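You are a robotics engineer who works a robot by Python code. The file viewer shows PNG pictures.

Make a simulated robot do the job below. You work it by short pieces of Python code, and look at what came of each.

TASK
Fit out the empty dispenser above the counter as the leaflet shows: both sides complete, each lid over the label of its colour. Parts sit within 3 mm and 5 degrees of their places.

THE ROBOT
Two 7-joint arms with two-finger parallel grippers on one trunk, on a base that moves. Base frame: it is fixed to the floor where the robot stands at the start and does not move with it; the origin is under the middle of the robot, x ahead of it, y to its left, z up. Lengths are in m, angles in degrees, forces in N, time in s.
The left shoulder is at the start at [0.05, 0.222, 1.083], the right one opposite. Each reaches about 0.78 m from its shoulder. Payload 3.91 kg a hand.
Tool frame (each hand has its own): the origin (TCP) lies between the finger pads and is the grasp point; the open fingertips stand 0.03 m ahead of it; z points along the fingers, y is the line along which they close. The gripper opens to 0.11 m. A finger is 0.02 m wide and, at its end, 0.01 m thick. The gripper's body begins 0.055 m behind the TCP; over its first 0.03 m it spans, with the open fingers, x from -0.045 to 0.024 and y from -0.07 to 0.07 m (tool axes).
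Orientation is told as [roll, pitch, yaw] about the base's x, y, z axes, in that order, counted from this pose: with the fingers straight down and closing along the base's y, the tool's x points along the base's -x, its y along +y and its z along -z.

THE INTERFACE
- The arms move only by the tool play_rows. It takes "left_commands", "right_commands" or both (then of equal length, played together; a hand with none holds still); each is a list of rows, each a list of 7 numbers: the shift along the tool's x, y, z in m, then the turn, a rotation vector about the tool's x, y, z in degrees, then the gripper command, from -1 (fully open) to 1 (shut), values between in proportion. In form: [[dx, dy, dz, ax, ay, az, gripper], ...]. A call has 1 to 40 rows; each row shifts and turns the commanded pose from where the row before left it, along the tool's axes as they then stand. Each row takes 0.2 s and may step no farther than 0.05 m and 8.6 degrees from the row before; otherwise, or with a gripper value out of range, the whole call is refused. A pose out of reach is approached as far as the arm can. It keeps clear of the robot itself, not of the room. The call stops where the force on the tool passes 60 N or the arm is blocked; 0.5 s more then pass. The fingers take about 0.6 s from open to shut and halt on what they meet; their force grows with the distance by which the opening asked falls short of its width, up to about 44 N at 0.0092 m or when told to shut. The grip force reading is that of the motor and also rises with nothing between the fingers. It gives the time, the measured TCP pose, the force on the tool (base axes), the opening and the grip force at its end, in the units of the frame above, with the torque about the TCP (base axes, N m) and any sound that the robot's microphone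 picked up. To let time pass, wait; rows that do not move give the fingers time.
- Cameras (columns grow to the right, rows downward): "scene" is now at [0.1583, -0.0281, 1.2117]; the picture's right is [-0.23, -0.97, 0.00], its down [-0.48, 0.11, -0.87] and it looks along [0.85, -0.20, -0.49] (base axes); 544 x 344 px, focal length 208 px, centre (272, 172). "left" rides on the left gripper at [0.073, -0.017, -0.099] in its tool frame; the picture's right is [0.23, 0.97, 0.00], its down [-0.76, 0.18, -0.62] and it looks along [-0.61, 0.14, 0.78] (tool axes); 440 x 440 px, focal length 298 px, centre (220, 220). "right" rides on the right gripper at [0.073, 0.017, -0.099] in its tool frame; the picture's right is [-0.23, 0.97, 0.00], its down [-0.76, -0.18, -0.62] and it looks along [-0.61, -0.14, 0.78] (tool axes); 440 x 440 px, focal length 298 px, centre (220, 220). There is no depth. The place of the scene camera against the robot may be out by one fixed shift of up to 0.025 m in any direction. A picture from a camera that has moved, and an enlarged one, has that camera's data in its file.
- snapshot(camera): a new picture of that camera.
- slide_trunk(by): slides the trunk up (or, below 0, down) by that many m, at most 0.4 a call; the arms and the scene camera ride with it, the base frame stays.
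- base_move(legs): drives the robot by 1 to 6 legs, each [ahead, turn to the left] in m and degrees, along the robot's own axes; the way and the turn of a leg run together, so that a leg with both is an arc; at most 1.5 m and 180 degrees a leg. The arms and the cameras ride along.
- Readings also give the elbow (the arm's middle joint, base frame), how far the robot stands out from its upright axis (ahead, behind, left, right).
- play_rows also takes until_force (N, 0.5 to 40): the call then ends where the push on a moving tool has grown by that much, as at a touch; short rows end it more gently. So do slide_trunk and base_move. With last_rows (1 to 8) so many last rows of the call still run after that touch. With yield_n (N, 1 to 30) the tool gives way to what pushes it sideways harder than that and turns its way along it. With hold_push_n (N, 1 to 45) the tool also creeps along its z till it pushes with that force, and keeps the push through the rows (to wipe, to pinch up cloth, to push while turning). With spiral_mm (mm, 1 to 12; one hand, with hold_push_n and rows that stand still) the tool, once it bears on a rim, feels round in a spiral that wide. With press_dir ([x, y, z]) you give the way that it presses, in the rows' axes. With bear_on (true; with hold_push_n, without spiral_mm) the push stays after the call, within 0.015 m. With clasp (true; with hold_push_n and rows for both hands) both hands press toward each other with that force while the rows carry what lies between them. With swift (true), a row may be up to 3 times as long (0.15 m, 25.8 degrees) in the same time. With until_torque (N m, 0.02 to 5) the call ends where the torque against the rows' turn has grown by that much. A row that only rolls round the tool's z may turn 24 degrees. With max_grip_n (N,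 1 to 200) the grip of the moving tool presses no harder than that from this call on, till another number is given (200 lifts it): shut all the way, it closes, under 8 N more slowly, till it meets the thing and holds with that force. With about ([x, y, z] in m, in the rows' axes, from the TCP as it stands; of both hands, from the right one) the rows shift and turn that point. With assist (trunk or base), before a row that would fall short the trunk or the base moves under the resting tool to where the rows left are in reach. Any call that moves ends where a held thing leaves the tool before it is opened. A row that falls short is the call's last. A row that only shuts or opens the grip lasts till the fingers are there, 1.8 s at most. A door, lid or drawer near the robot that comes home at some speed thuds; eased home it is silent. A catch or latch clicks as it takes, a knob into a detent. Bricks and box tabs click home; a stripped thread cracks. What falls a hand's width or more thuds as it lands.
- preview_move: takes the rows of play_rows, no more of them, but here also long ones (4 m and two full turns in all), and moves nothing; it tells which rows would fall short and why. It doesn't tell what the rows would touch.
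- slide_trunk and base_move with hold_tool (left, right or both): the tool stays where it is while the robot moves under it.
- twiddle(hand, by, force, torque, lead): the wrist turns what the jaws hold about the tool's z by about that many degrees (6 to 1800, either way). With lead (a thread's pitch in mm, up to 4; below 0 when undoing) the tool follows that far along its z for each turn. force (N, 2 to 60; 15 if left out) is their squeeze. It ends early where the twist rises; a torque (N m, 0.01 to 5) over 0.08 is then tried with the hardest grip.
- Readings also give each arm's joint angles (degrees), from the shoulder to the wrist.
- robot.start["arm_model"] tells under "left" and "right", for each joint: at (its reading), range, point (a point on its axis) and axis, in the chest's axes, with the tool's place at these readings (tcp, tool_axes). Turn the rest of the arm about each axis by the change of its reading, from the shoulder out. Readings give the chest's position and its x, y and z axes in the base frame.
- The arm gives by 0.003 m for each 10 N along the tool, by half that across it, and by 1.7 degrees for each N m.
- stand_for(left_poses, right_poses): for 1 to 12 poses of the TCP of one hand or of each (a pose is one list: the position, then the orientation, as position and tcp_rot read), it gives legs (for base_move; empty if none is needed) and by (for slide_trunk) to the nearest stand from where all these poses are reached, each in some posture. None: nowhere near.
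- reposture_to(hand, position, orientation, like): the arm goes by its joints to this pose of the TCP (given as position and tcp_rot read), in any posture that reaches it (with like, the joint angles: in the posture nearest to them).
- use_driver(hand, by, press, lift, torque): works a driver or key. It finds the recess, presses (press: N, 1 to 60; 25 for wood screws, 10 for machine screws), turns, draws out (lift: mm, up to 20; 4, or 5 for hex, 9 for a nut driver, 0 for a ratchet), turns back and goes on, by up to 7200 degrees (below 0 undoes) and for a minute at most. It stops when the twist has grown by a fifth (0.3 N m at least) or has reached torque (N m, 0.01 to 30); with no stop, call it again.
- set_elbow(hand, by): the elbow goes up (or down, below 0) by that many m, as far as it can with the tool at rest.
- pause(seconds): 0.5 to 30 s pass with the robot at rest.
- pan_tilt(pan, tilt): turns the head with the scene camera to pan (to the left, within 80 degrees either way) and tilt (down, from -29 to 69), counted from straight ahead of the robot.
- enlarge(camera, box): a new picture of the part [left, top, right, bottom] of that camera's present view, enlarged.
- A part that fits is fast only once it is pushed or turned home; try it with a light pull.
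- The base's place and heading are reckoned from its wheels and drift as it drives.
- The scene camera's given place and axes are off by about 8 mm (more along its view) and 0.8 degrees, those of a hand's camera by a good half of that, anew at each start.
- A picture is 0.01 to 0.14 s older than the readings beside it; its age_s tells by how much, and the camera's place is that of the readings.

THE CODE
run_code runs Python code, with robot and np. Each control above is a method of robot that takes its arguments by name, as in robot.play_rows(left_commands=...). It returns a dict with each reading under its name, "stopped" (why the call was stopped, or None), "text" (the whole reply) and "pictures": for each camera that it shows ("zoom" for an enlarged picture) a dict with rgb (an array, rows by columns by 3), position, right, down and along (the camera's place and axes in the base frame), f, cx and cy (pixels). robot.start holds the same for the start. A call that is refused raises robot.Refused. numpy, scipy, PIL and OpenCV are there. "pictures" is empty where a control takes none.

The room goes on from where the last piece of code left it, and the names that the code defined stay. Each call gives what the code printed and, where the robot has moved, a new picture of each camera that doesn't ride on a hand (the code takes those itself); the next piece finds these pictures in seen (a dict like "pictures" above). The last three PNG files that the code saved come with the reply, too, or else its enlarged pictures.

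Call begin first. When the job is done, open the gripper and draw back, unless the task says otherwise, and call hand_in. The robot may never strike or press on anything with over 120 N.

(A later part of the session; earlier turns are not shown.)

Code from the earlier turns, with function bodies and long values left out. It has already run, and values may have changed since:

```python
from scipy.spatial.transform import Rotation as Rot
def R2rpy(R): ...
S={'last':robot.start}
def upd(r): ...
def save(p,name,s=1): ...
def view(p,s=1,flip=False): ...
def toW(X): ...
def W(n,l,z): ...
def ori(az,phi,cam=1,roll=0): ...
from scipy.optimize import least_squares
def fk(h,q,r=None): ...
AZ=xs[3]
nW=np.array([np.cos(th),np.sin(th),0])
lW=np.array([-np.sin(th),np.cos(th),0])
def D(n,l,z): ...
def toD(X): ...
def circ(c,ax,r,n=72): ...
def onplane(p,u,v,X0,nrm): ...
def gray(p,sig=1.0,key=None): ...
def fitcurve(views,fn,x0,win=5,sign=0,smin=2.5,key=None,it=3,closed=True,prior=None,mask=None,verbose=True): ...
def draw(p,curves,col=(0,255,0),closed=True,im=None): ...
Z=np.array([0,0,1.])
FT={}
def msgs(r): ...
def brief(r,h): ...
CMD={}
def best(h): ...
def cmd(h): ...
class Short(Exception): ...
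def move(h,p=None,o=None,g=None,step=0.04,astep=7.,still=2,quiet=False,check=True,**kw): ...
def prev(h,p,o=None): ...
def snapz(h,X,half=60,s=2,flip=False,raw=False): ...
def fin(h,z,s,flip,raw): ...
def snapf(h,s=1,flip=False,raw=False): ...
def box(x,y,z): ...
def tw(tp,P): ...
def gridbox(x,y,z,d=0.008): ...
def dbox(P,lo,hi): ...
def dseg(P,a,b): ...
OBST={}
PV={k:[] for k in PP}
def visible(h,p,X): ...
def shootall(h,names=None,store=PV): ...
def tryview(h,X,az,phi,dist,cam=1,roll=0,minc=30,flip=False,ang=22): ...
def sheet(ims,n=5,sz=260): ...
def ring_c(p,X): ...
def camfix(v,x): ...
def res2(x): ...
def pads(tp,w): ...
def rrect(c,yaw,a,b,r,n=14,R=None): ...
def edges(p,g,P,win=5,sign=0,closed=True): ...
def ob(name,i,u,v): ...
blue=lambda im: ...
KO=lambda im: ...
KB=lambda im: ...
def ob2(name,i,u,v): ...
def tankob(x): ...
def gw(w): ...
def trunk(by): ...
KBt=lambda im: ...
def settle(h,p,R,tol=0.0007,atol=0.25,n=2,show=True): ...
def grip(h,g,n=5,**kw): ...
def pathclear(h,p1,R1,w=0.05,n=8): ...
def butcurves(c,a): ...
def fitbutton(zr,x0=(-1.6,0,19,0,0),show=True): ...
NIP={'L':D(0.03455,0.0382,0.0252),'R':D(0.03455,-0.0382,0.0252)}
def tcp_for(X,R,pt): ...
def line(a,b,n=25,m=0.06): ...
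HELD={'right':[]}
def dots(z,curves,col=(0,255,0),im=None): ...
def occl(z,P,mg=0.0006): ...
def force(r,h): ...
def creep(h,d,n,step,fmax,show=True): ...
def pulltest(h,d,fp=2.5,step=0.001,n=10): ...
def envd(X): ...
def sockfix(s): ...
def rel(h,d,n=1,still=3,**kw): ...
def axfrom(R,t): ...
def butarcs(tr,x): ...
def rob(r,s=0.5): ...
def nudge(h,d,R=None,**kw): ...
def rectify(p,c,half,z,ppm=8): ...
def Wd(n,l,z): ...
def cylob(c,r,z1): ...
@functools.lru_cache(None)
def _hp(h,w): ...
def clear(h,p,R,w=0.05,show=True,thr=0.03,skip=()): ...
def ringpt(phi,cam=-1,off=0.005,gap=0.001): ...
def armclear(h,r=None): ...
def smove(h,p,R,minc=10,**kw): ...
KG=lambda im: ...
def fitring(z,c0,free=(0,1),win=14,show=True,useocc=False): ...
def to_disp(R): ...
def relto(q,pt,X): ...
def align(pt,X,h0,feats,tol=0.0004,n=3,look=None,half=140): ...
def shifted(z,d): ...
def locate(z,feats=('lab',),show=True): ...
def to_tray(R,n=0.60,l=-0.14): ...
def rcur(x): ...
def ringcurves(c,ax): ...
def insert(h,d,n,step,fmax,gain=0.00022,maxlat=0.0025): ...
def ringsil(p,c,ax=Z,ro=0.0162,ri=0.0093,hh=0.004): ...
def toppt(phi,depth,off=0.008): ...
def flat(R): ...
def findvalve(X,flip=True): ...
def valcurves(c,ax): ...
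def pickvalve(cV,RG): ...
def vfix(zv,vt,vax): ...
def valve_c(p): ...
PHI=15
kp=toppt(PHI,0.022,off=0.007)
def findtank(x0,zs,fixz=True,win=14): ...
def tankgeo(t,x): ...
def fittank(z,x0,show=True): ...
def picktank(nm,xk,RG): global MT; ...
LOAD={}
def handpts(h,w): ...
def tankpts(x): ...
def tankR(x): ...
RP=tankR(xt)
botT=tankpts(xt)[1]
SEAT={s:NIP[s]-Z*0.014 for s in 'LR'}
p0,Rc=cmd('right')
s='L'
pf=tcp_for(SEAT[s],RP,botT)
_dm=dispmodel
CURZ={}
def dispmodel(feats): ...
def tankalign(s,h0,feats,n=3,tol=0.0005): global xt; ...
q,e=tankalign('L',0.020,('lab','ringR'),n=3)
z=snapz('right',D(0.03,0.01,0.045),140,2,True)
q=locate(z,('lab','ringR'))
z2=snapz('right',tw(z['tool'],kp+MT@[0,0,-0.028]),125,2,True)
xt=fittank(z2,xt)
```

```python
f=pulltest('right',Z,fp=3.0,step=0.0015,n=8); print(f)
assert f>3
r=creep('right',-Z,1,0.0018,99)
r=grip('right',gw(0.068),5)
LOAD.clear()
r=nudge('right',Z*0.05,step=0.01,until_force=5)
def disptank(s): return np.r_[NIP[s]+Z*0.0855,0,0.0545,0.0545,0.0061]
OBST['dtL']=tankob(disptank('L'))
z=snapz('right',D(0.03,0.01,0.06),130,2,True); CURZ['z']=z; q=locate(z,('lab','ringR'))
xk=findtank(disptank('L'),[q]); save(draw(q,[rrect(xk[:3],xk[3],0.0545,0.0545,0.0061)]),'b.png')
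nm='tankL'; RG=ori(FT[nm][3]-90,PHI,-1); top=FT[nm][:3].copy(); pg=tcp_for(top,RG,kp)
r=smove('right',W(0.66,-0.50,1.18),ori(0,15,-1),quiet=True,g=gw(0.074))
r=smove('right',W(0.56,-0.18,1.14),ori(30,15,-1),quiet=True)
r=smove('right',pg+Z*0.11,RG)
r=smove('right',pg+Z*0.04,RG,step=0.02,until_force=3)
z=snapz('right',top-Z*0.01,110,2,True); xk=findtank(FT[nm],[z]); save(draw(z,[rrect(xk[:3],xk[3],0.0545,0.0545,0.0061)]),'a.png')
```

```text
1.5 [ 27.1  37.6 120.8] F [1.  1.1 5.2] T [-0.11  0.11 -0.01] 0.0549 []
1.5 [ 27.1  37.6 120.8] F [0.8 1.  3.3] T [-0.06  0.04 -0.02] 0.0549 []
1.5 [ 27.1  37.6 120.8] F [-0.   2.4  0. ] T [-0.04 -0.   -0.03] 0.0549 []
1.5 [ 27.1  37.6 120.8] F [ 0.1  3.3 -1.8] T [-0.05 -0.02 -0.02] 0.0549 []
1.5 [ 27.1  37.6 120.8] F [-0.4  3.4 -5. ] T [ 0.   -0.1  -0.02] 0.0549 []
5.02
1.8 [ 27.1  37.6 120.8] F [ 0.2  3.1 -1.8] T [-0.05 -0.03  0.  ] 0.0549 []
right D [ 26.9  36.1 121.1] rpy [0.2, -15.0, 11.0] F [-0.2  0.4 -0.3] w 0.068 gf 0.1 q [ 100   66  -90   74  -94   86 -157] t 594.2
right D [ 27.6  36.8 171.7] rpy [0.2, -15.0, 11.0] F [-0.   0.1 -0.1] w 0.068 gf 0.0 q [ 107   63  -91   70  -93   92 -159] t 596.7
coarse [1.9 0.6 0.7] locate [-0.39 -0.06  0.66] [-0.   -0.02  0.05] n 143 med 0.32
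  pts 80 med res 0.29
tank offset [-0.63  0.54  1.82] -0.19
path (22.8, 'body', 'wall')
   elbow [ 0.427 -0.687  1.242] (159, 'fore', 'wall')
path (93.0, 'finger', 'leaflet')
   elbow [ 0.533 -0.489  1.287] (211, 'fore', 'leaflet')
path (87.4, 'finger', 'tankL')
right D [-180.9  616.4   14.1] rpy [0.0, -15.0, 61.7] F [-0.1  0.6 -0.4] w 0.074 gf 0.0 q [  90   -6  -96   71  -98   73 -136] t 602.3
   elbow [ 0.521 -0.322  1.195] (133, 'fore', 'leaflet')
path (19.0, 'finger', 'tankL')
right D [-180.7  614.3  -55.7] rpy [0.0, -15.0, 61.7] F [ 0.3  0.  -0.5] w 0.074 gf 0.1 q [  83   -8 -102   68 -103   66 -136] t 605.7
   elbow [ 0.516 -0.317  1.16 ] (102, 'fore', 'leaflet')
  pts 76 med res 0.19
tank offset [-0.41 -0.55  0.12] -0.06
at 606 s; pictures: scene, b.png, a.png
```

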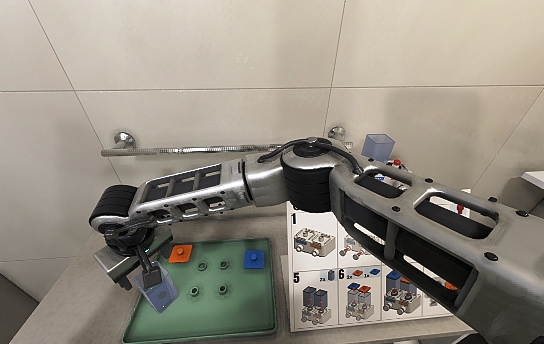

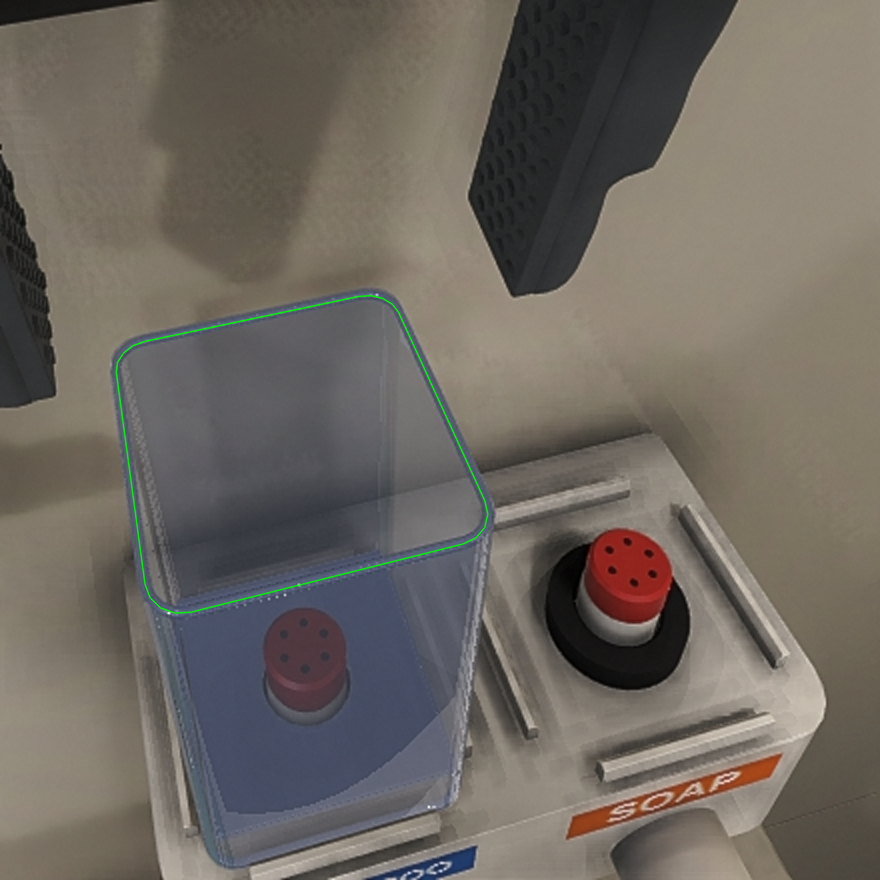

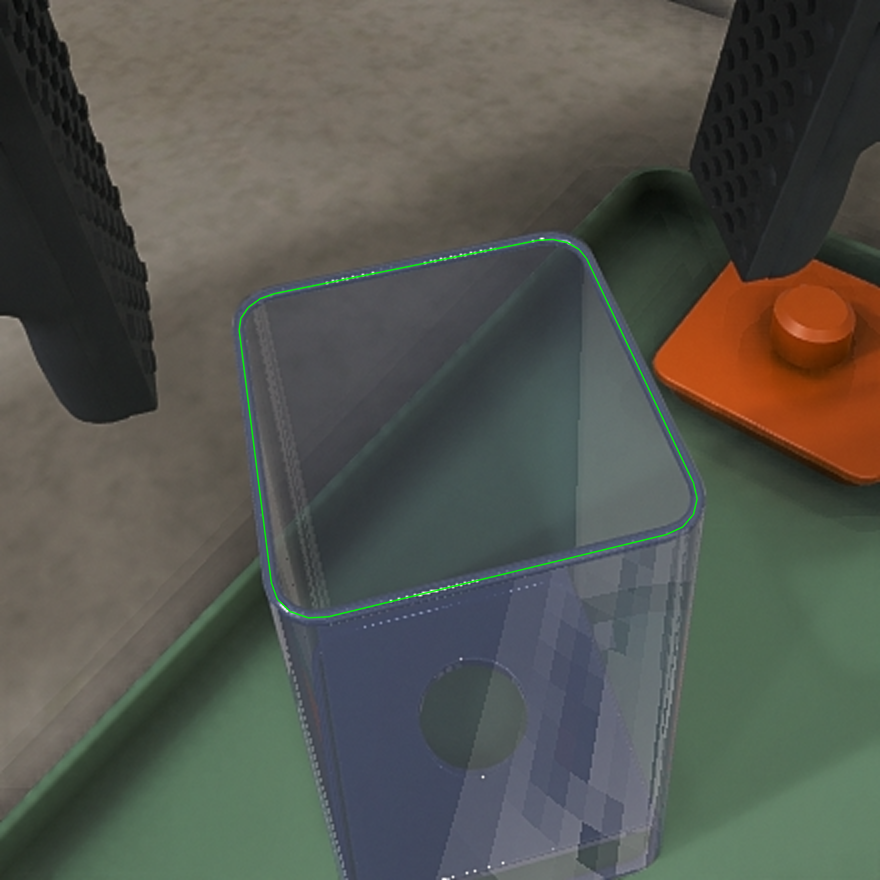

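```python
xt=picktank(nm,xk,RG)
LOAD['right']=xt[:3]/1e3+gridbox((-0.0285,0.0285),(-0.0285,0.0285),(-0.1,0))@MT.T
RP=tankR(xt); print(R2rpy(RP)); botT=tankpts(xt)[1]
p0,Rc=cmd('right')
r=smove('right',W(0.555,0.0,1.0),Rc,quiet=True)
r=smove('right',W(0.54,-0.16,1.20),ori(10,15,-1),quiet=True)
r=smove('right',W(0.66,-0.50,1.22),RP,quiet=True)
s='R'; pf=tcp_for(SEAT[s],RP,botT)
r=smove('right',W(0.70,-0.65,1.22),RP,quiet=True)
r=smove('right',pf+Z*0.11,RP)
prev('right',pf,RP)
r=smove('right',pf+Z*0.040,RP,step=0.02,until_force=3)
z=snapz('right',D(0.03,-0.01,0.045),140,2,True); save(z,'b.png')
```

```text
track [ 1.  -0.4 -0.7]
right D [-180.7  615.1  -95.5] rpy [-0.2, -14.9, 61.6] F [-0.3  0.2 -0.2] w 0.074 gf 0.0 q [  79   -9 -104   64 -105   63 -137] t 607.9
right D [-180.8  615.3  -95.5] rpy [-0.2, -15.0, 61.6] F [ 0.1 -0.  -0.1] w 0.0551 gf 25.3 q [  79   -9 -104   64 -105   63 -137] t 610.6
right D [-182.1  616.1  -65.9] rpy [-0.2, -14.9, 61.6] F [-0.3 -0.1 -0.5] w 0.0551 gf 24.6 q [  82   -8 -102   67 -103   66 -136] t 612.4
tank in tool [-2.79  0.13 10.49  0.07 -0.03 -0.02] [np.int64(58), np.int64(40)] 0.28
[  0.0721 -14.9691  11.0479]
path (31.0, 'load', 'valL')
   elbow [ 0.522 -0.325  1.206] (142, 'fore', 'leaflet')
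path (115.2, 'load', 'valL')
   elbow [ 0.521 -0.448  1.317] (240, 'fore', 'wall')
path (59.4, 'load', 'rail')
   elbow [ 0.434 -0.674  1.26 ] (160, 'fore', 'wall')
path (35.7, 'load', 'dtL')
   elbow [ 0.416 -0.689  1.244] (119, 'fore', 'wall')
path (16.9, 'load', 'wall')
Traceback (most recent call last):
  File "code105", line 11, in <module>
    r=smove('right',pf+Z*0.11,RP)
  File "code74", line 6, in smove
    r=move(h,p,R,**kw); a=armclear(h); print('   elbow',toW(r[h+'_elbow']).round(3),a)
  File "code28", line 23, in move
    if 'every row is in reach' not in t: raise Short(t)
                                         ^^^^^^^^^^^^^^
Short: right hand would fall short: row 2 (row 2: joint 7 at its end (1 is at the shoulder); short by 0.022 m and 0.0 degrees; another posture of the arm reaches the last pose; with assist the robot looks for a place from which the rows are in reach)
at 619 s; pictures: scene, a.png
```

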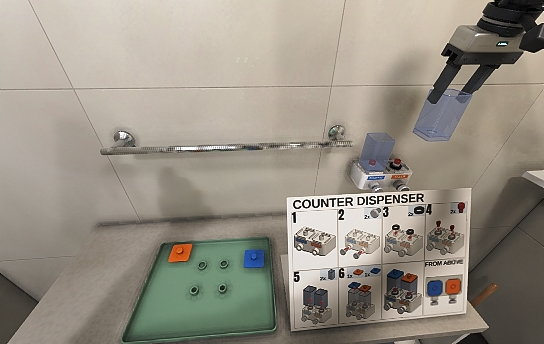

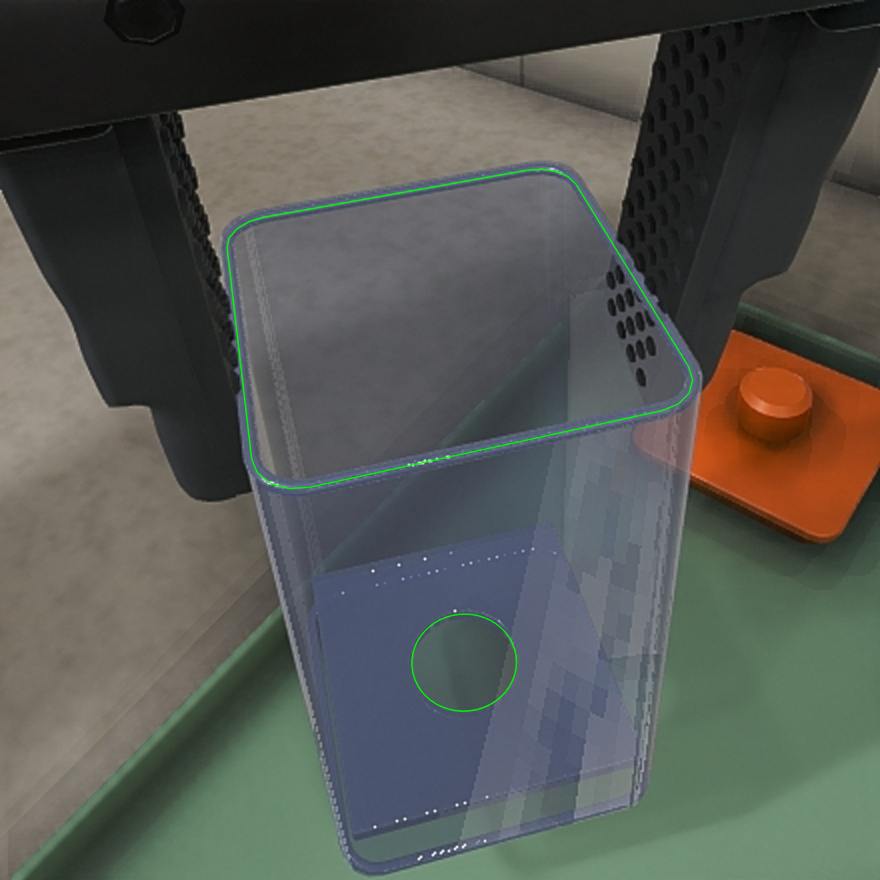

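```python
def ik(h,p,R,j3,q0=None,dz=0):
    q0=np.array(q0 if q0 is not None else S['last'][h+'_joint angles'],float); rr=dict(S['last']); rr['chest position']=np.array(rr['chest position'])+[0,0,dz]
    def f(x):
        q=np.r_[x[:2],j3,x[2:]]; a,b,_=fk(h,q,rr); return np.r_[(a-p)*1000,Rot.from_matrix(b.T@R).as_rotvec(degrees=True)*3]
    s=least_squares(f,np.delete(q0,2)); q=np.r_[s.x[:2],j3,s.x[2:]]; return q,s.cost,toW(fk(h,q,rr)[2][3])
print(S['last']['right_joint angles'],S['last']['trunk travel left (down, up)'])
for dz in (0,0.045):
    for hz in (0,0.04,0.11):
        print(dz,hz,[(j3,ik('right',pf+Z*hz,RP,j3,dz=dz)[0][6].round()) for j3 in (-50,-70,-90,-105,-120,-135)])
```

```text
[114.9, 72.2, -80.2, 72.5, -97.3, 109.7, -167.0] [-0.435, 0.047]
0 0 [(-50, np.float64(-173.0)), (-70, np.float64(-171.0)), (-90, np.float64(-171.0)), (-105, np.float64(-171.0)), (-120, np.float64(-171.0)), (-135, np.float64(-172.0))]
0 0.04 [(-50, np.float64(-175.0)), (-70, np.float64(-173.0)), (-90, np.float64(-172.0)), (-105, np.float64(-172.0)), (-120, np.float64(-172.0)), (-135, np.float64(-173.0))]
0 0.11 [(-50, np.float64(-180.0)), (-70, np.float64(-177.0)), (-90, np.float64(-176.0)), (-105, np.float64(-176.0)), (-120, np.float64(-176.0)), (-135, np.float64(-178.0))]
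0.045 0 [(-50, np.float64(-172.0)), (-70, np.float64(-170.0)), (-90, np.float64(-170.0)), (-105, np.float64(-170.0)), (-120, np.float64(-170.0)), (-135, np.float64(-171.0))]
0.045 0.04 [(-50, np.float64(-173.0)), (-70, np.float64(-171.0)), (-90, np.float64(-170.0)), (-105, np.float64(-170.0)), (-120, np.float64(-171.0)), (-135, np.float64(-172.0))]
0.045 0.11 [(-50, np.float64(-176.0)), (-70, np.float64(-174.0)), (-90, np.float64(-173.0)), (-105, np.float64(-173.0)), (-120, np.float64(-174.0)), (-135, np.float64(-175.0))]
at 619 s; pictures: none, as the robot has not moved
```

```python
r=upd(robot.slide_trunk(by=0.043,hold_tool='right')); CMD.clear(); brief(r,'right'); print(r['chest position'])
Rm=Rot.from_euler('z',-5,degrees=True).as_matrix()@RP
r=smove('right',tcp_for(SEAT[s],Rm,botT)+Z*0.11,Rm)
r=smove('right',tcp_for(SEAT[s],Rm,botT)+Z*0.042,Rm,minc=5,step=0.02,until_force=3)
Rq=Rot.from_euler('z',-0.5,degrees=True).as_matrix()@RP
prev('right',pf+Z*0.035,Rq); prev('right',pf,Rq)
z=snapz('right',D(0.03,-0.01,0.045),140,2,True); save(z,'b.png')
```

```text
right D [-38.7 -36.4 250. ] rpy [-0.2, -15.0, 11.0] F [ 0.5  0.2 -0.3] w 0.0551 gf 25.2 q [ 111   76  -83   78  -96  104 -165] t 620.7
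[0.1884, -0.2148, 1.233]
path (14.6, 'load', 'wall')
right D [ 27.1 -37.  231.5] rpy [0.5, -15.2, 6.2] F [ 0.4 -0.2 -1.2] w 0.0551 gf 25.3 q [ 109   65  -89   58  -96   95 -168] t 621.7
   elbow [ 0.45  -0.667  1.285] (50, 'fore', 'wall')
path (14.6, 'load', 'wall')
right D [ 28.2 -37.4 163.2] rpy [0.6, -15.2, 6.2] F [-0.4 -0.2 -0.6] w 0.0551 gf 25.3 q [ 101   69  -90   65  -94   86 -165] t 625.0
   elbow [ 0.439 -0.677  1.263] (51, 'fore', 'wall')
every row is in reach
every row is in reach
at 625 s; pictures: scene, b.png
```

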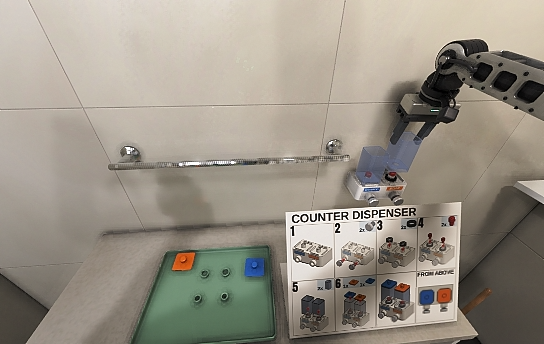

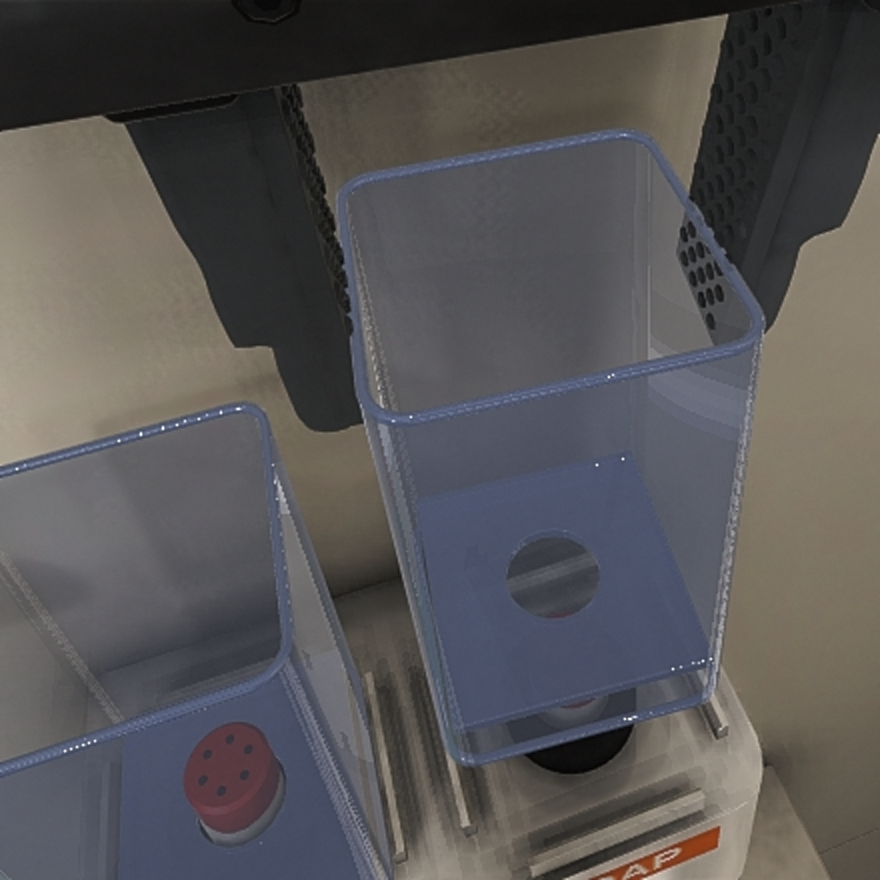

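```python
_dm2=dispmodel
def dispmodel(feats):
    M=_dm2(feats)
    for s_ in 'LR':
        if 'near'+s_ in feats:
            t=np.radians(np.linspace(-45,45,20)); M.append((NIP[s_]-Z*0.014+0.0162*(np.outer(-np.cos(t),nW)+np.outer(np.sin(t),lW)),'g',0,False))
        if 'val'+s_ in feats:
            P=ringsil(CURZ['z'],NIP[s_]+Z*0.0053,ro=0.0089,hh=0.0047); M.append((P,'o',-1,True))
    return M
r=smove('right',tcp_for(SEAT[s],Rq,botT)+Z*0.030,Rq,minc=3,step=0.005,astep=2,until_force=3)
z=snapz('right',D(0.03,0.0,0.02),120,2,True); CURZ['z']=z; q=locate(z,('lab','nearR','valL'))
print(relto(q,botT,SEAT[s])*1e3); save(dots(q,q['model']),'a.png')
```

```text
path (4.2, 'load', 'valves')
right D [ 28.  -37.3 150.8] rpy [0.5, -15.0, 10.4] F [ 0.2 -0.1 -1. ] w 0.0551 gf 25.4 q [  99   70  -90   65  -93   84 -170] t 626.2
   elbow [ 0.438 -0.677  1.258] (50, 'fore', 'wall')
coarse [ 1.7 -0.8  0.8] locate [ 0.14  0.6  -0.74] [-0.1  -0.06  0.22] n 108 med 0.32
[ 0.8178  1.8199 30.9141]
at 626 s; pictures: scene, a.png
```

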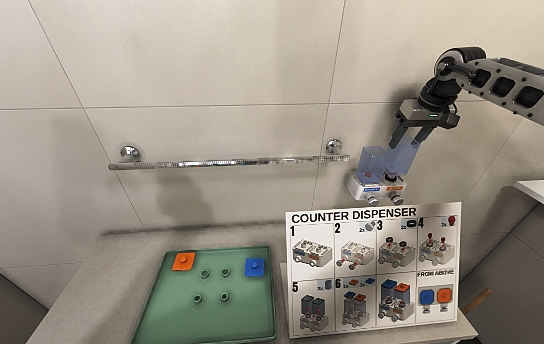

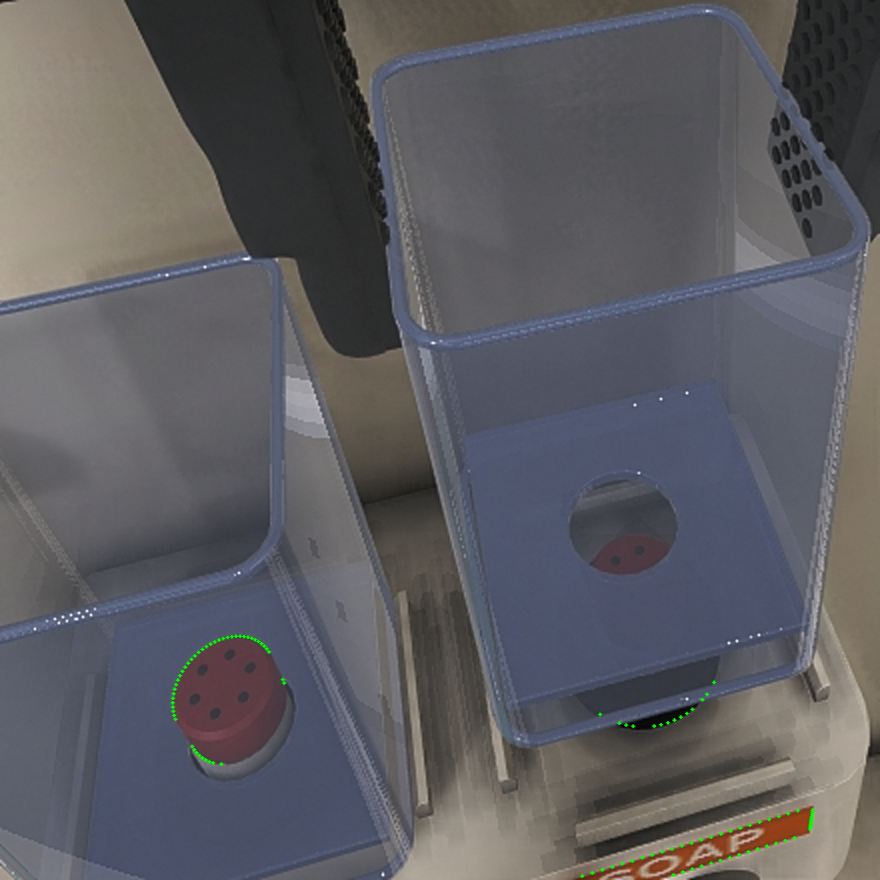

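```python
def tankoff():
    global xt
    z=snapz('right',D(0.03,0.0,0.02),120,2,True); CURZ['z']=z; q=locate(z,('lab','valL'))
    z2=snapz('right',tw(z['tool'],kp+MT@[0,0,-0.028]),125,2,True); xt=fittank(z2,xt)
    e=relto(q,tankpts(xt)[1],SEAT[s]); print(' off',(e*1e3).round(2),toW(Rot.from_matrix(q['tool'][1]@tankR(xt).T).as_rotvec(degrees=True)).round(2)); return q,e
e=relto(q,botT,SEAT[s])
r=nudge('right',W(-e[0],-e[1],0.021-e[2]),step=0.003,still=3,until_force=3)
q,e=tankoff()
assert np.hypot(e[0],e[1])<0.002
if np.hypot(e[0],e[1])>0.0005:
    r=nudge('right',W(-e[0]*0.8,-e[1]*0.8,0),still=3,until_force=3); q,e=tankoff()
assert np.hypot(e[0],e[1])<0.0009
r=insert('right',-Z,19,0.0015,8)
q,e=tankoff(); save(q,'a.png'); print(r['right_joint angles'])
```

```text
right D [ 27.2 -40.2 141.2] rpy [0.5, -15.0, 10.4] F [ 0.1  0.1 -0.9] w 0.0551 gf 24.9 q [  98   70  -90   65  -93   83 -170] t 627.8
coarse [ 1.   0.3 -0.4] locate [0.08 0.16 0.03] [-0.11 -0.07  0.21] n 103 med 0.35
tank in tool [-2.76  0.05 10.45  0.07 -0.09  0.05] [np.int64(59), np.int64(36)] 0.17
 off [-0.38 -0.42 21.37] [ 0.27 -0.22 -0.48]
right D [ 27.9 -39.8 142.1] rpy [0.5, -15.0, 10.4] F [-0.1  0.1 -0.5] w 0.0551 gf 25.4 q [  98   70  -90   65  -93   83 -170] t 628.8
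coarse [ 1.   0.3 -0.4] locate [0.12 0.1  0.12] [-0.1  -0.07  0.2 ] n 102 med 0.29
tank in tool [-2.75  0.06 10.44  0.07 -0.08  0.04] [np.int64(59), np.int64(40)] 0.26
 off [ 0.77 -0.32 21.21] [ 0.27 -0.14 -0.41]
1.5 [ 28.3 -40.7 140.1] F [-0.5 -0.2 -0.5] T [ 0.01 -0.02  0.04] 0.0551 []
3.0 [ 27.1 -40.6 139.5] F [ 0.  -0.  -0.5] T [-0.01  0.02 -0.03] 0.0551 []
4.5 [ 27.3 -40.1 135.8] F [-0.1  0.3 -0.9] T [-0.01  0.02 -0.01] 0.0551 []
6.0 [ 28.6 -39.9 135.7] F [ 0.   0.1 -0.6] T [-0.    0.03  0.01] 0.0551 []
7.5 [ 29.  -39.2 134. ] F [-0.1 -0.1 -0.6] T [-0.02 -0.02  0.02] 0.0551 []
9.0 [ 27.5 -39.5 132.9] F [-0.1  0.1 -0.4] T [-0.01  0.01 -0.02] 0.0551 []
10.5 [ 28.7 -39.1 131.4] F [-0.4  0.3 -0.8] T [0.01 0.01 0.01] 0.0551 []
12.0 [ 29.5 -39.6 130.3] F [ 0.1 -0.1 -0.6] T [ 0.03  0.01 -0.01] 0.0551 []
13.5 [ 28.2 -39.3 128.5] F [-0.1  0.4 -0.4] T [ 0.02 -0.01  0.01] 0.0551 []
15.0 [ 28.9 -39.2 127.8] F [-0.  -0.2 -0.7] T [0.   0.01 0.02] 0.0551 []
16.5 [ 27.7 -40.2 125.6] F [-0.1 -0.1 -0.5] T [-0.02  0.04  0.  ] 0.0551 []
18.0 [ 27.3 -38.9 123.9] F [-0.5  0.3  0.4] T [0.05 0.03 0.02] 0.0551 []
19.5 [ 27.7 -38.2 123.5] F [-0.3  0.2 -0.5] T [-0.01  0.04 -0.02] 0.0551 []
21.0 [ 27.5 -39.5 121.1] F [-0.  -0.1  0.1] T [ 0.04  0.04 -0.01] 0.0551 []
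22.5 [ 27.4 -38.2 120.6] F [-0.8  1.3  0.3] T [-0.16  0.05  0.01] 0.055 ['heard: snap']
24.0 [ 27.4 -38.1 120.6] F [0.2 0.4 3.5] T [-0.13  0.11  0.03] 0.055 []
25.5 [ 27.3 -38.1 120.6] F [ 0.5 -0.2  5.3] T [-0.14  0.17  0.03] 0.055 []
27.0 [ 27.3 -38.1 120.6] F [ 1.6 -0.5  9. ] T [-0.13  0.24  0.  ] 0.055 []
side shift [0.2 0.2 0. ]
coarse [ 0.8 -0.2 -0.6] locate [0.07 0.23 0.32] [-0.13 -0.08  0.22] n 130 med 0.43
tank in tool [-2.78  0.08 10.37  0.22 -0.01 -0.01] [np.int64(58), np.int64(30)] 0.17
 off [-0.34  0.31  0.58] [-0.16 -0.19 -0.41]
[95.2, 70.6, -90.1, 65.9, -93.0, 80.2, -169.1]
at 645 s; pictures: scene, a.png
```

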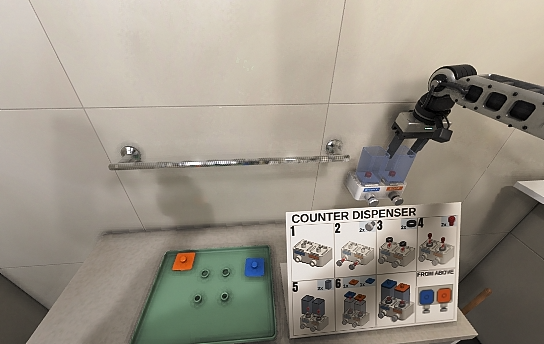

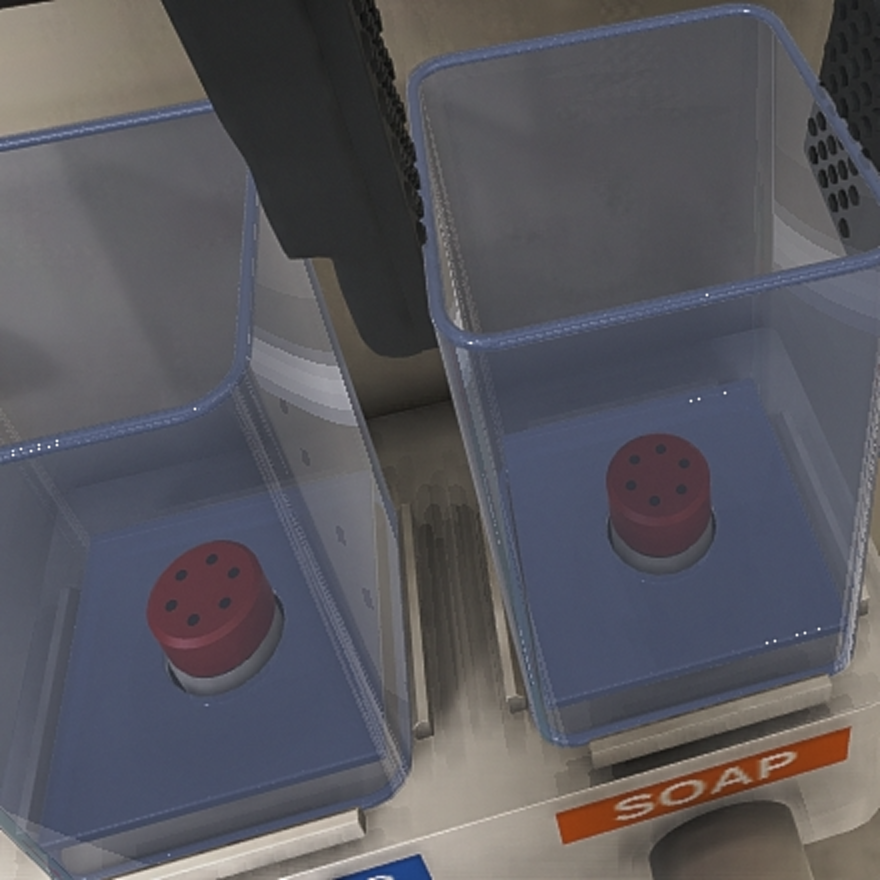

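```python
f=pulltest('right',Z,fp=3.0,step=0.0015,n=8); print(f)
assert f>3
r=creep('right',-Z,1,0.0018,99)
r=grip('right',gw(0.0615),5)
LOAD.clear()
r=nudge('right',Z*0.032,step=0.008,until_force=5)
OBST['dtR']=tankob(disptank('R'))
p0,Rc=cmd('right')
r=smove('right',p0+W(-0.02,0.01,0.025),ori(-8,15,-1),minc=5,quiet=True,g=gw(0.11))
TV=[]
for n_,l_,z_,az,phi in ((-0.01,0.0,0.165,-3,12),(-0.05,0.03,0.17,-3,8),(-0.06,-0.05,0.17,-3,12)):
    r=smove('right',D(n_,l_,z_),ori(az,phi,-1),quiet=True)
    z=snapz('right',D(0.02,0.0,0.06),150,2,True); CURZ['z']=z
    try: q=locate(z,('lab','but')); TV.append(q)
    except Short: print('skip')
DT={}
for s_ in 'LR':
    x=fitcurve(TV,lambda x:rrect(x[:3],x[3],0.0545,0.0545,0.0061),disptank(s_)[:4]+[0,0,0.001,0],win=8,sign=('r',6),key=blue,smin=3,mask=lambda v,P:occl(v,P)); DT[s_]=x; print(s_,toD(x[:3])*1e3,x[3])
save(draw(TV[-1],[rrect(DT[k][:3],DT[k][3],0.0545,0.0545,0.0061) for k in 'LR']),'a.png')
```

```text
1.5 [ 27.3 -38.1 120.6] F [ 0.4 -0.6  7.2] T [-0.13  0.19  0.08] 0.055 []
1.5 [ 27.3 -38.1 120.6] F [0.3 0.  3.4] T [-0.18  0.11  0.  ] 0.055 []
1.5 [ 27.3 -38.1 120.6] F [ 0.7 -0.   2. ] T [-0.14  0.05  0.03] 0.055 []
1.5 [ 27.4 -38.1 120.6] F [ 0.6  1.  -1.8] T [-0.16 -0.01  0.01] 0.055 []
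1.5 [ 27.4 -38.1 120.6] F [-1.2  1.7 -5.2] T [-0.14 -0.03 -0.01] 0.055 []
5.25
1.8 [ 27.4 -38.1 120.6] F [-1.6  1.2 -1.5] T [-0.17  0.03  0.01] 0.055 []
right D [ 27.4 -38.1 120.6] rpy [0.2, -15.1, 10.4] F [-0.   0.1 -0.3] w 0.061 gf 0.1 q [  95   71  -90   66  -93   80 -169] t 651.8
right D [ 28.4 -39.8 153.3] rpy [0.2, -15.1, 10.4] F [-0.2 -0.2 -0.2] w 0.061 gf 0.1 q [  99   70  -88   64  -94   85 -170] t 653.7
path (7.4, 'finger', 'dtL')
   elbow [ 0.422 -0.691  1.256] (72, 'fore', 'wall')
path (24.8, 'finger', 'dtL')
   elbow [ 0.424 -0.689  1.258] (81, 'fore', 'wall')
coarse [ 1.3 -0.1  0.1] locate [-0.17  0.19  0.42] [-0.    0.    0.01] n 181 med 0.18
path (24.8, 'finger', 'dtL')
   elbow [ 0.411 -0.699  1.255] (108, 'fore', 'wall')
coarse [ 0.5 -0.6 -0.7] locate [ 0.02 -0.13  0.25] [ 0.   -0.02 -0.03] n 205 med 0.18
path (50.7, 'finger', 'dtL')
   elbow [ 0.371 -0.723  1.247] (129, 'fore', 'wall')
coarse [ 0.7  0.  -0.7] locate [-0.31 -0.07  0.78] [0.01 0.   0.02] n 213 med 0.18
  pts 166 med res 0.29
L [ 34.1568  38.3303 110.7504] -0.1673670086518854
  pts 227 med res 0.28
R [ 34.1578 -38.0427 110.6813] -0.738181193901802
at 657 s; pictures: scene, a.png
```

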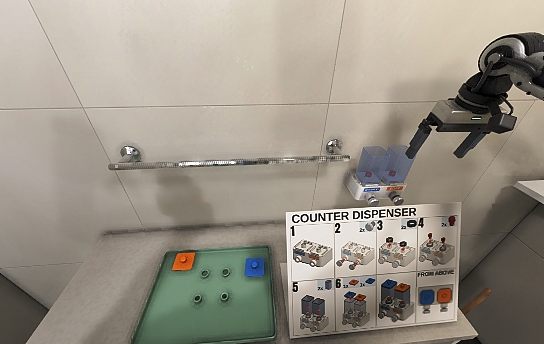

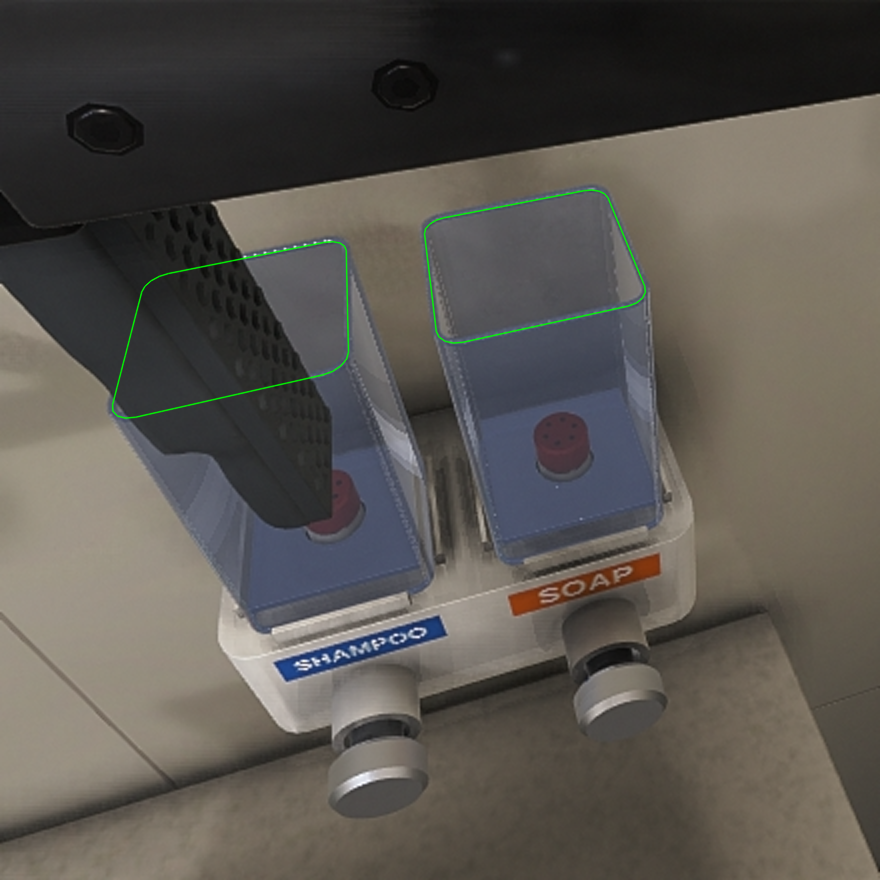

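```python
for nm in ('lidO','lidB'):
    x=fitcurve(PV[nm],lambda x:circ(x[:3],Z,x[3]),np.r_[FT[nm][:2],0.7885,0.0072],win=7,smin=0.8); print(nm,'knob top',toW(x[:3]),x[3],toW(x[:3]-FT[nm][:3])*1e3)
v=view(PV['lidB'][2],1,True); x=FT['lidB']
save(draw(v,[circ(np.r_[x[:2],zz],Z,rr) for zz,rr in ((0.7885,0.0072),(0.7867,0.009),(0.7765,0.009))]+[rrect(np.r_[x[:2],zz],x[3],a_,a_,0.006) for zz,a_ in ((0.7762,0.055),(0.7728,0.0565))]),'b.png')
r=smove('right',W(0.66,-0.52,1.20),ori(-5,15,-1),quiet=True,g=gw(0.032))
RGl=ori(-10,22,1)
def toppt2(phi,depth,cam,off=0.008):
    R=ori(0,phi,cam); return np.array([-0.01*cam,0,0.03])+R.T@(nW*off+Z*depth)
lp=toppt2(22,0.0105,1); KN=np.r_[FT['lidO'][:2],0.7885]; pg=tcp_for(KN,RGl,lp)
clear('left',pg,RGl,0.032,skip=[('finger','counter'),'lidOk'])
r=smove('left',W(0.58,0.02,0.95),RGl,g=gw(0.032))
r=smove('left',pg+Z*0.03,RGl)
def findlid(h,x0,key,flip,half=95):
    z=snapz(h,x0[:3],half,2,flip)
    x=fitcurve([z],lambda x:rrect(x[:3],x[3],0.056,0.056,0.0061),x0[:4],win=14,sign=-1,key=key,smin=3,prior=np.array([0.002,0.002,0.00005,1]),mask=lambda v,P:occl(v,P))
    print('lid offset',(toW(x[:3]-x0[:3])*1e3).round(2),round(x[3]-x0[3],2)); save(draw(z,[rrect(x[:3],x[3],0.056,0.056,0.0061)]),'a.png'); return x
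xl=findlid('left',FT['lidO'],KO,False)
```

```text
pts 475 med res 0.76
lidO knob top [ 0.6803 -0.0069  0.7886] 0.007010450883564993 [ 0.168   0.0638 13.3923]
  pts 410 med res 0.71
lidB knob top [ 0.6444 -0.2208  0.7885] 0.007002815872773028 [ 0.1332  0.0247 13.5574]
path (56.0, 'finger', 'dtL')
   elbow [ 0.416 -0.695  1.265] (163, 'fore', 'wall')
[(2.0, 'finger', 'lidO'), (22.6, 'finger', 'rimB')]
path (91.0, 'cam', 'rail')
left D [-164.9  631.6  -19.6] rpy [0.0, 21.5, -179.0] F [ 0.8 -0.4 -0.4] w 0.0323 gf 0.1 q [  44   36  -52  104 -133   84   26] t 661.8
   elbow [0.271 0.188 1.069] (192, 'fore', 'rail')
path (20.6, 'finger', 'lidOk')
left D [ -75.3  606.8 -129.3] rpy [0.0, 21.8, -179.1] F [ 0.9  0.  -0.5] w 0.0323 gf 0.0 q [  47   17  -58   65 -138   64   14] t 663.2
   elbow [0.328 0.105 1.048] (105, 'fore', 'rail')
  pts 55 med res 0.17
lid offset [ 0.4  -0.59  0.01] -0.09
at 663 s; pictures: scene, b.png, a.png
```

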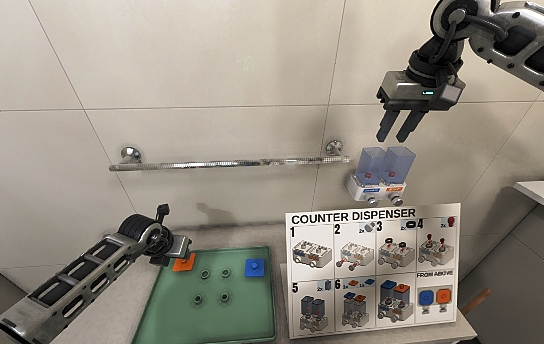

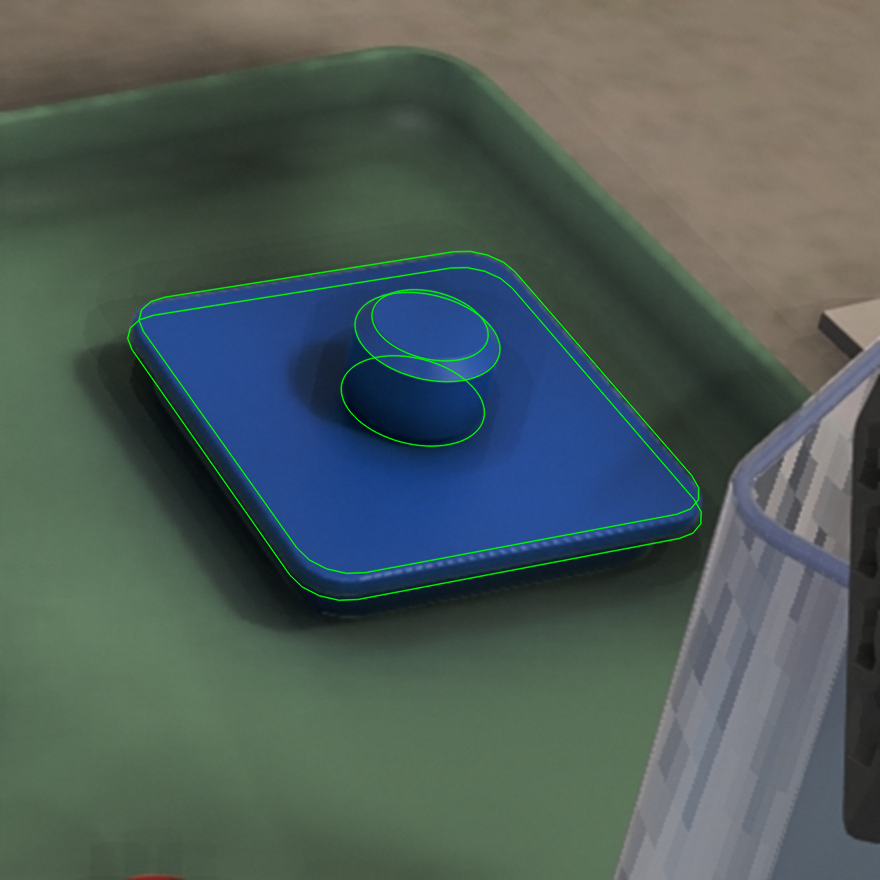

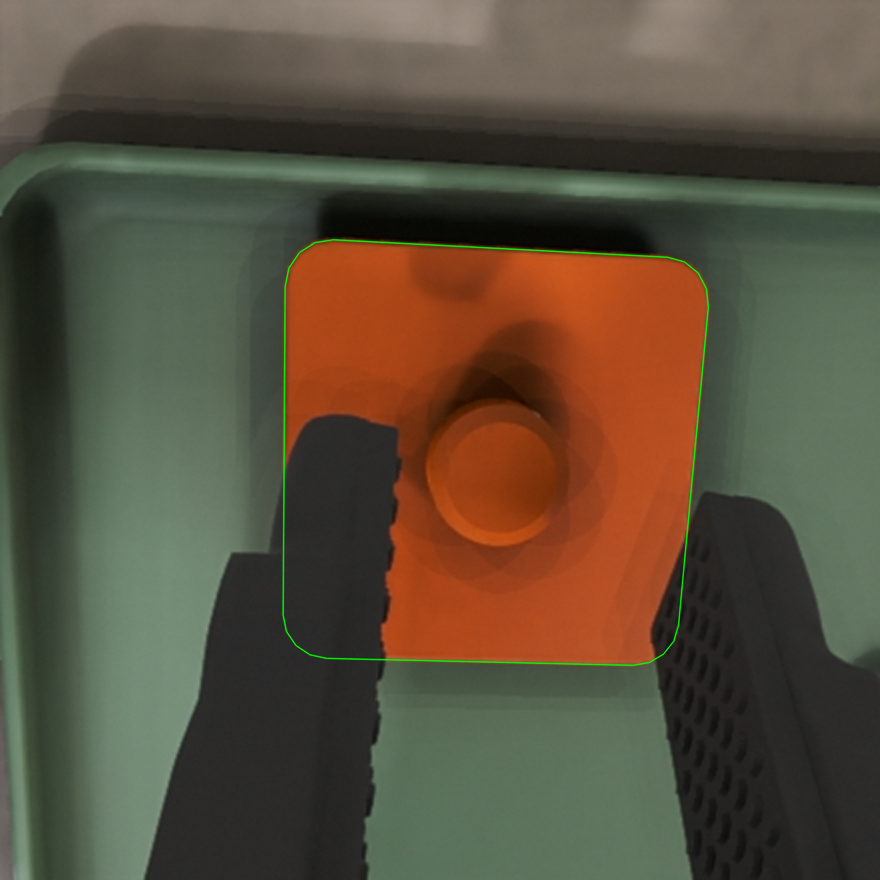

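```python
e=best('left')[0]-cmd('left')[0]; print('track',(toW(e)*1e3).round(1))
KN=np.r_[xl[:2],0.7885]; pg=tcp_for(KN,RGl,lp)-e*0.7
r=move('left',pg,RGl,step=0.01,until_force=3); assert not r['stopped']
r=grip('left',1,8,max_grip_n=25); assert 0.014<r['left_grip_width']<0.019
OBST.pop('lidO');OBST.pop('lidOk')
r=nudge('left',Z*0.06,step=0.01,until_force=6); assert not r['stopped']
KN2=W(0.514,-0.12,0.7885); dlt=KN2-KN
r=smove('left',pg+dlt+Z*0.06,RGl)
z=snapz('left',KN2-Z*0.01,130,2); save(draw(z,[rrect(KN2-Z*0.024,xl[3],0.056,0.056,0.006)]),'b.png')
r=smove('left',pg+dlt+Z*0.004,RGl,step=0.01,until_force=3,minc=5)
r=creep('left',-Z,8,0.001,1.5)
r=grip('left',gw(0.032),5)
r=nudge('left',Z*0.04,step=0.01)
xo=findlid('left',np.r_[KN2[:2],FT['lidO'][2],xl[3]],KO,False)
r=smove('left',W(0.52,-0.05,0.95),RGl,quiet=True)
r=smove('left',W(0.45,0.16,1.08),ori(-30,20,1,0),quiet=True)
```

```text
track [-3.3 -1.1 -0.9]
left D [ -72.5  606.1 -159.4] rpy [0.0, 21.8, -179.1] F [-0.5 -0.1 -0.1] w 0.0323 gf 0.1 q [  46   14  -59   58 -139   59   12] t 664.9
left D [ -72.6  606.1 -159.5] rpy [0.0, 21.8, -179.1] F [-0.  -0.1  0.1] w 0.0164 gf 26.0 q [  46   14  -59   58 -139   59   12] t 667.3
left D [ -71.   606.4 -100.4] rpy [0.0, 21.8, -179.1] F [-0.3 -0.  -0.1] w 0.0164 gf 25.4 q [  49   18  -57   70 -138   70   16] t 670.3
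path (27.1, 'cam', 'rail')
left D [-240.7  495.7  -98.6] rpy [0.0, 21.8, -179.1] F [-0.4 -0.1  0. ] w 0.0164 gf 25.7 q [  33   24  -66  112 -155   86   44] t 672.0
   elbow [0.261 0.122 1.005] (199, 'fore', 'leaflet')
path (30.6, 'finger', 'counter')
left D [-234.6  493.3 -153.9] rpy [0.0, 21.8, -179.1] F [-0.4  0.1 -0.7] w 0.0164 gf 25.5 q [  30   23  -68  102 -159   76   43] t 674.8
   elbow [0.249 0.111 0.996] (166, 'fore', 'rimF')
1.0 [-235.3  492.2 -154.6] F [ 0.1 -0.2 -0.1] T [-0.02 -0.03 -0.02] 0.0164 []
2.0 [-234.1  493.1 -156.4] F [ 0.1 -0.5  0.3] T [-0.01  0.01  0.01] 0.0164 []
3.0 [-235.1  492.5 -157.9] F [ 0.1 -0.4 -0.1] T [0.01 0.01 0.03] 0.0164 []
4.0 [-234.6  493.7 -159.1] F [-0.   0.2 -0.2] T [ 0.02 -0.    0.01] 0.0164 []
5.0 [-235.   493.6 -160.3] F [-0.1  0.3 -0.4] T [0.01 0.01 0.  ] 0.0164 []
6.0 [-235.   493.6 -160.3] F [ 0.   0.3 -0.1] T [ 0.04  0.02 -0.02] 0.0164 []
7.0 [-234.7  493.6 -160.6] F [-0.1 -0.   1.9] T [ 0.02 -0.04  0.01] 0.0164 []
left D [-234.2  493.1 -161.6] rpy [0.0, 21.9, -179.1] F [ 0.  -0.   0.5] w 0.0314 gf 0.0 q [  29   23  -69  101 -159   75   43] t 682.5
left D [-234.8  493.3 -121.9] rpy [0.0, 21.9, -179.1] F [ 0.1 -0.3  0.2] w 0.0314 gf 0.1 q [  32   23  -67  107 -157   82   44] t 684.7
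  pts 19 med res 0.2
lid offset [ 3.15 -0.23 -0.01] -0.2
path (50.8, 'finger', 'rimF')
   elbow [0.266 0.166 1.047] (249, 'fore', 'rail')
path (145.5, 'finger', 'valL')
   elbow [0.129 0.275 1.183] (350, 'fore', 'rail')
at 688 s; pictures: scene, b.png, a.png
```

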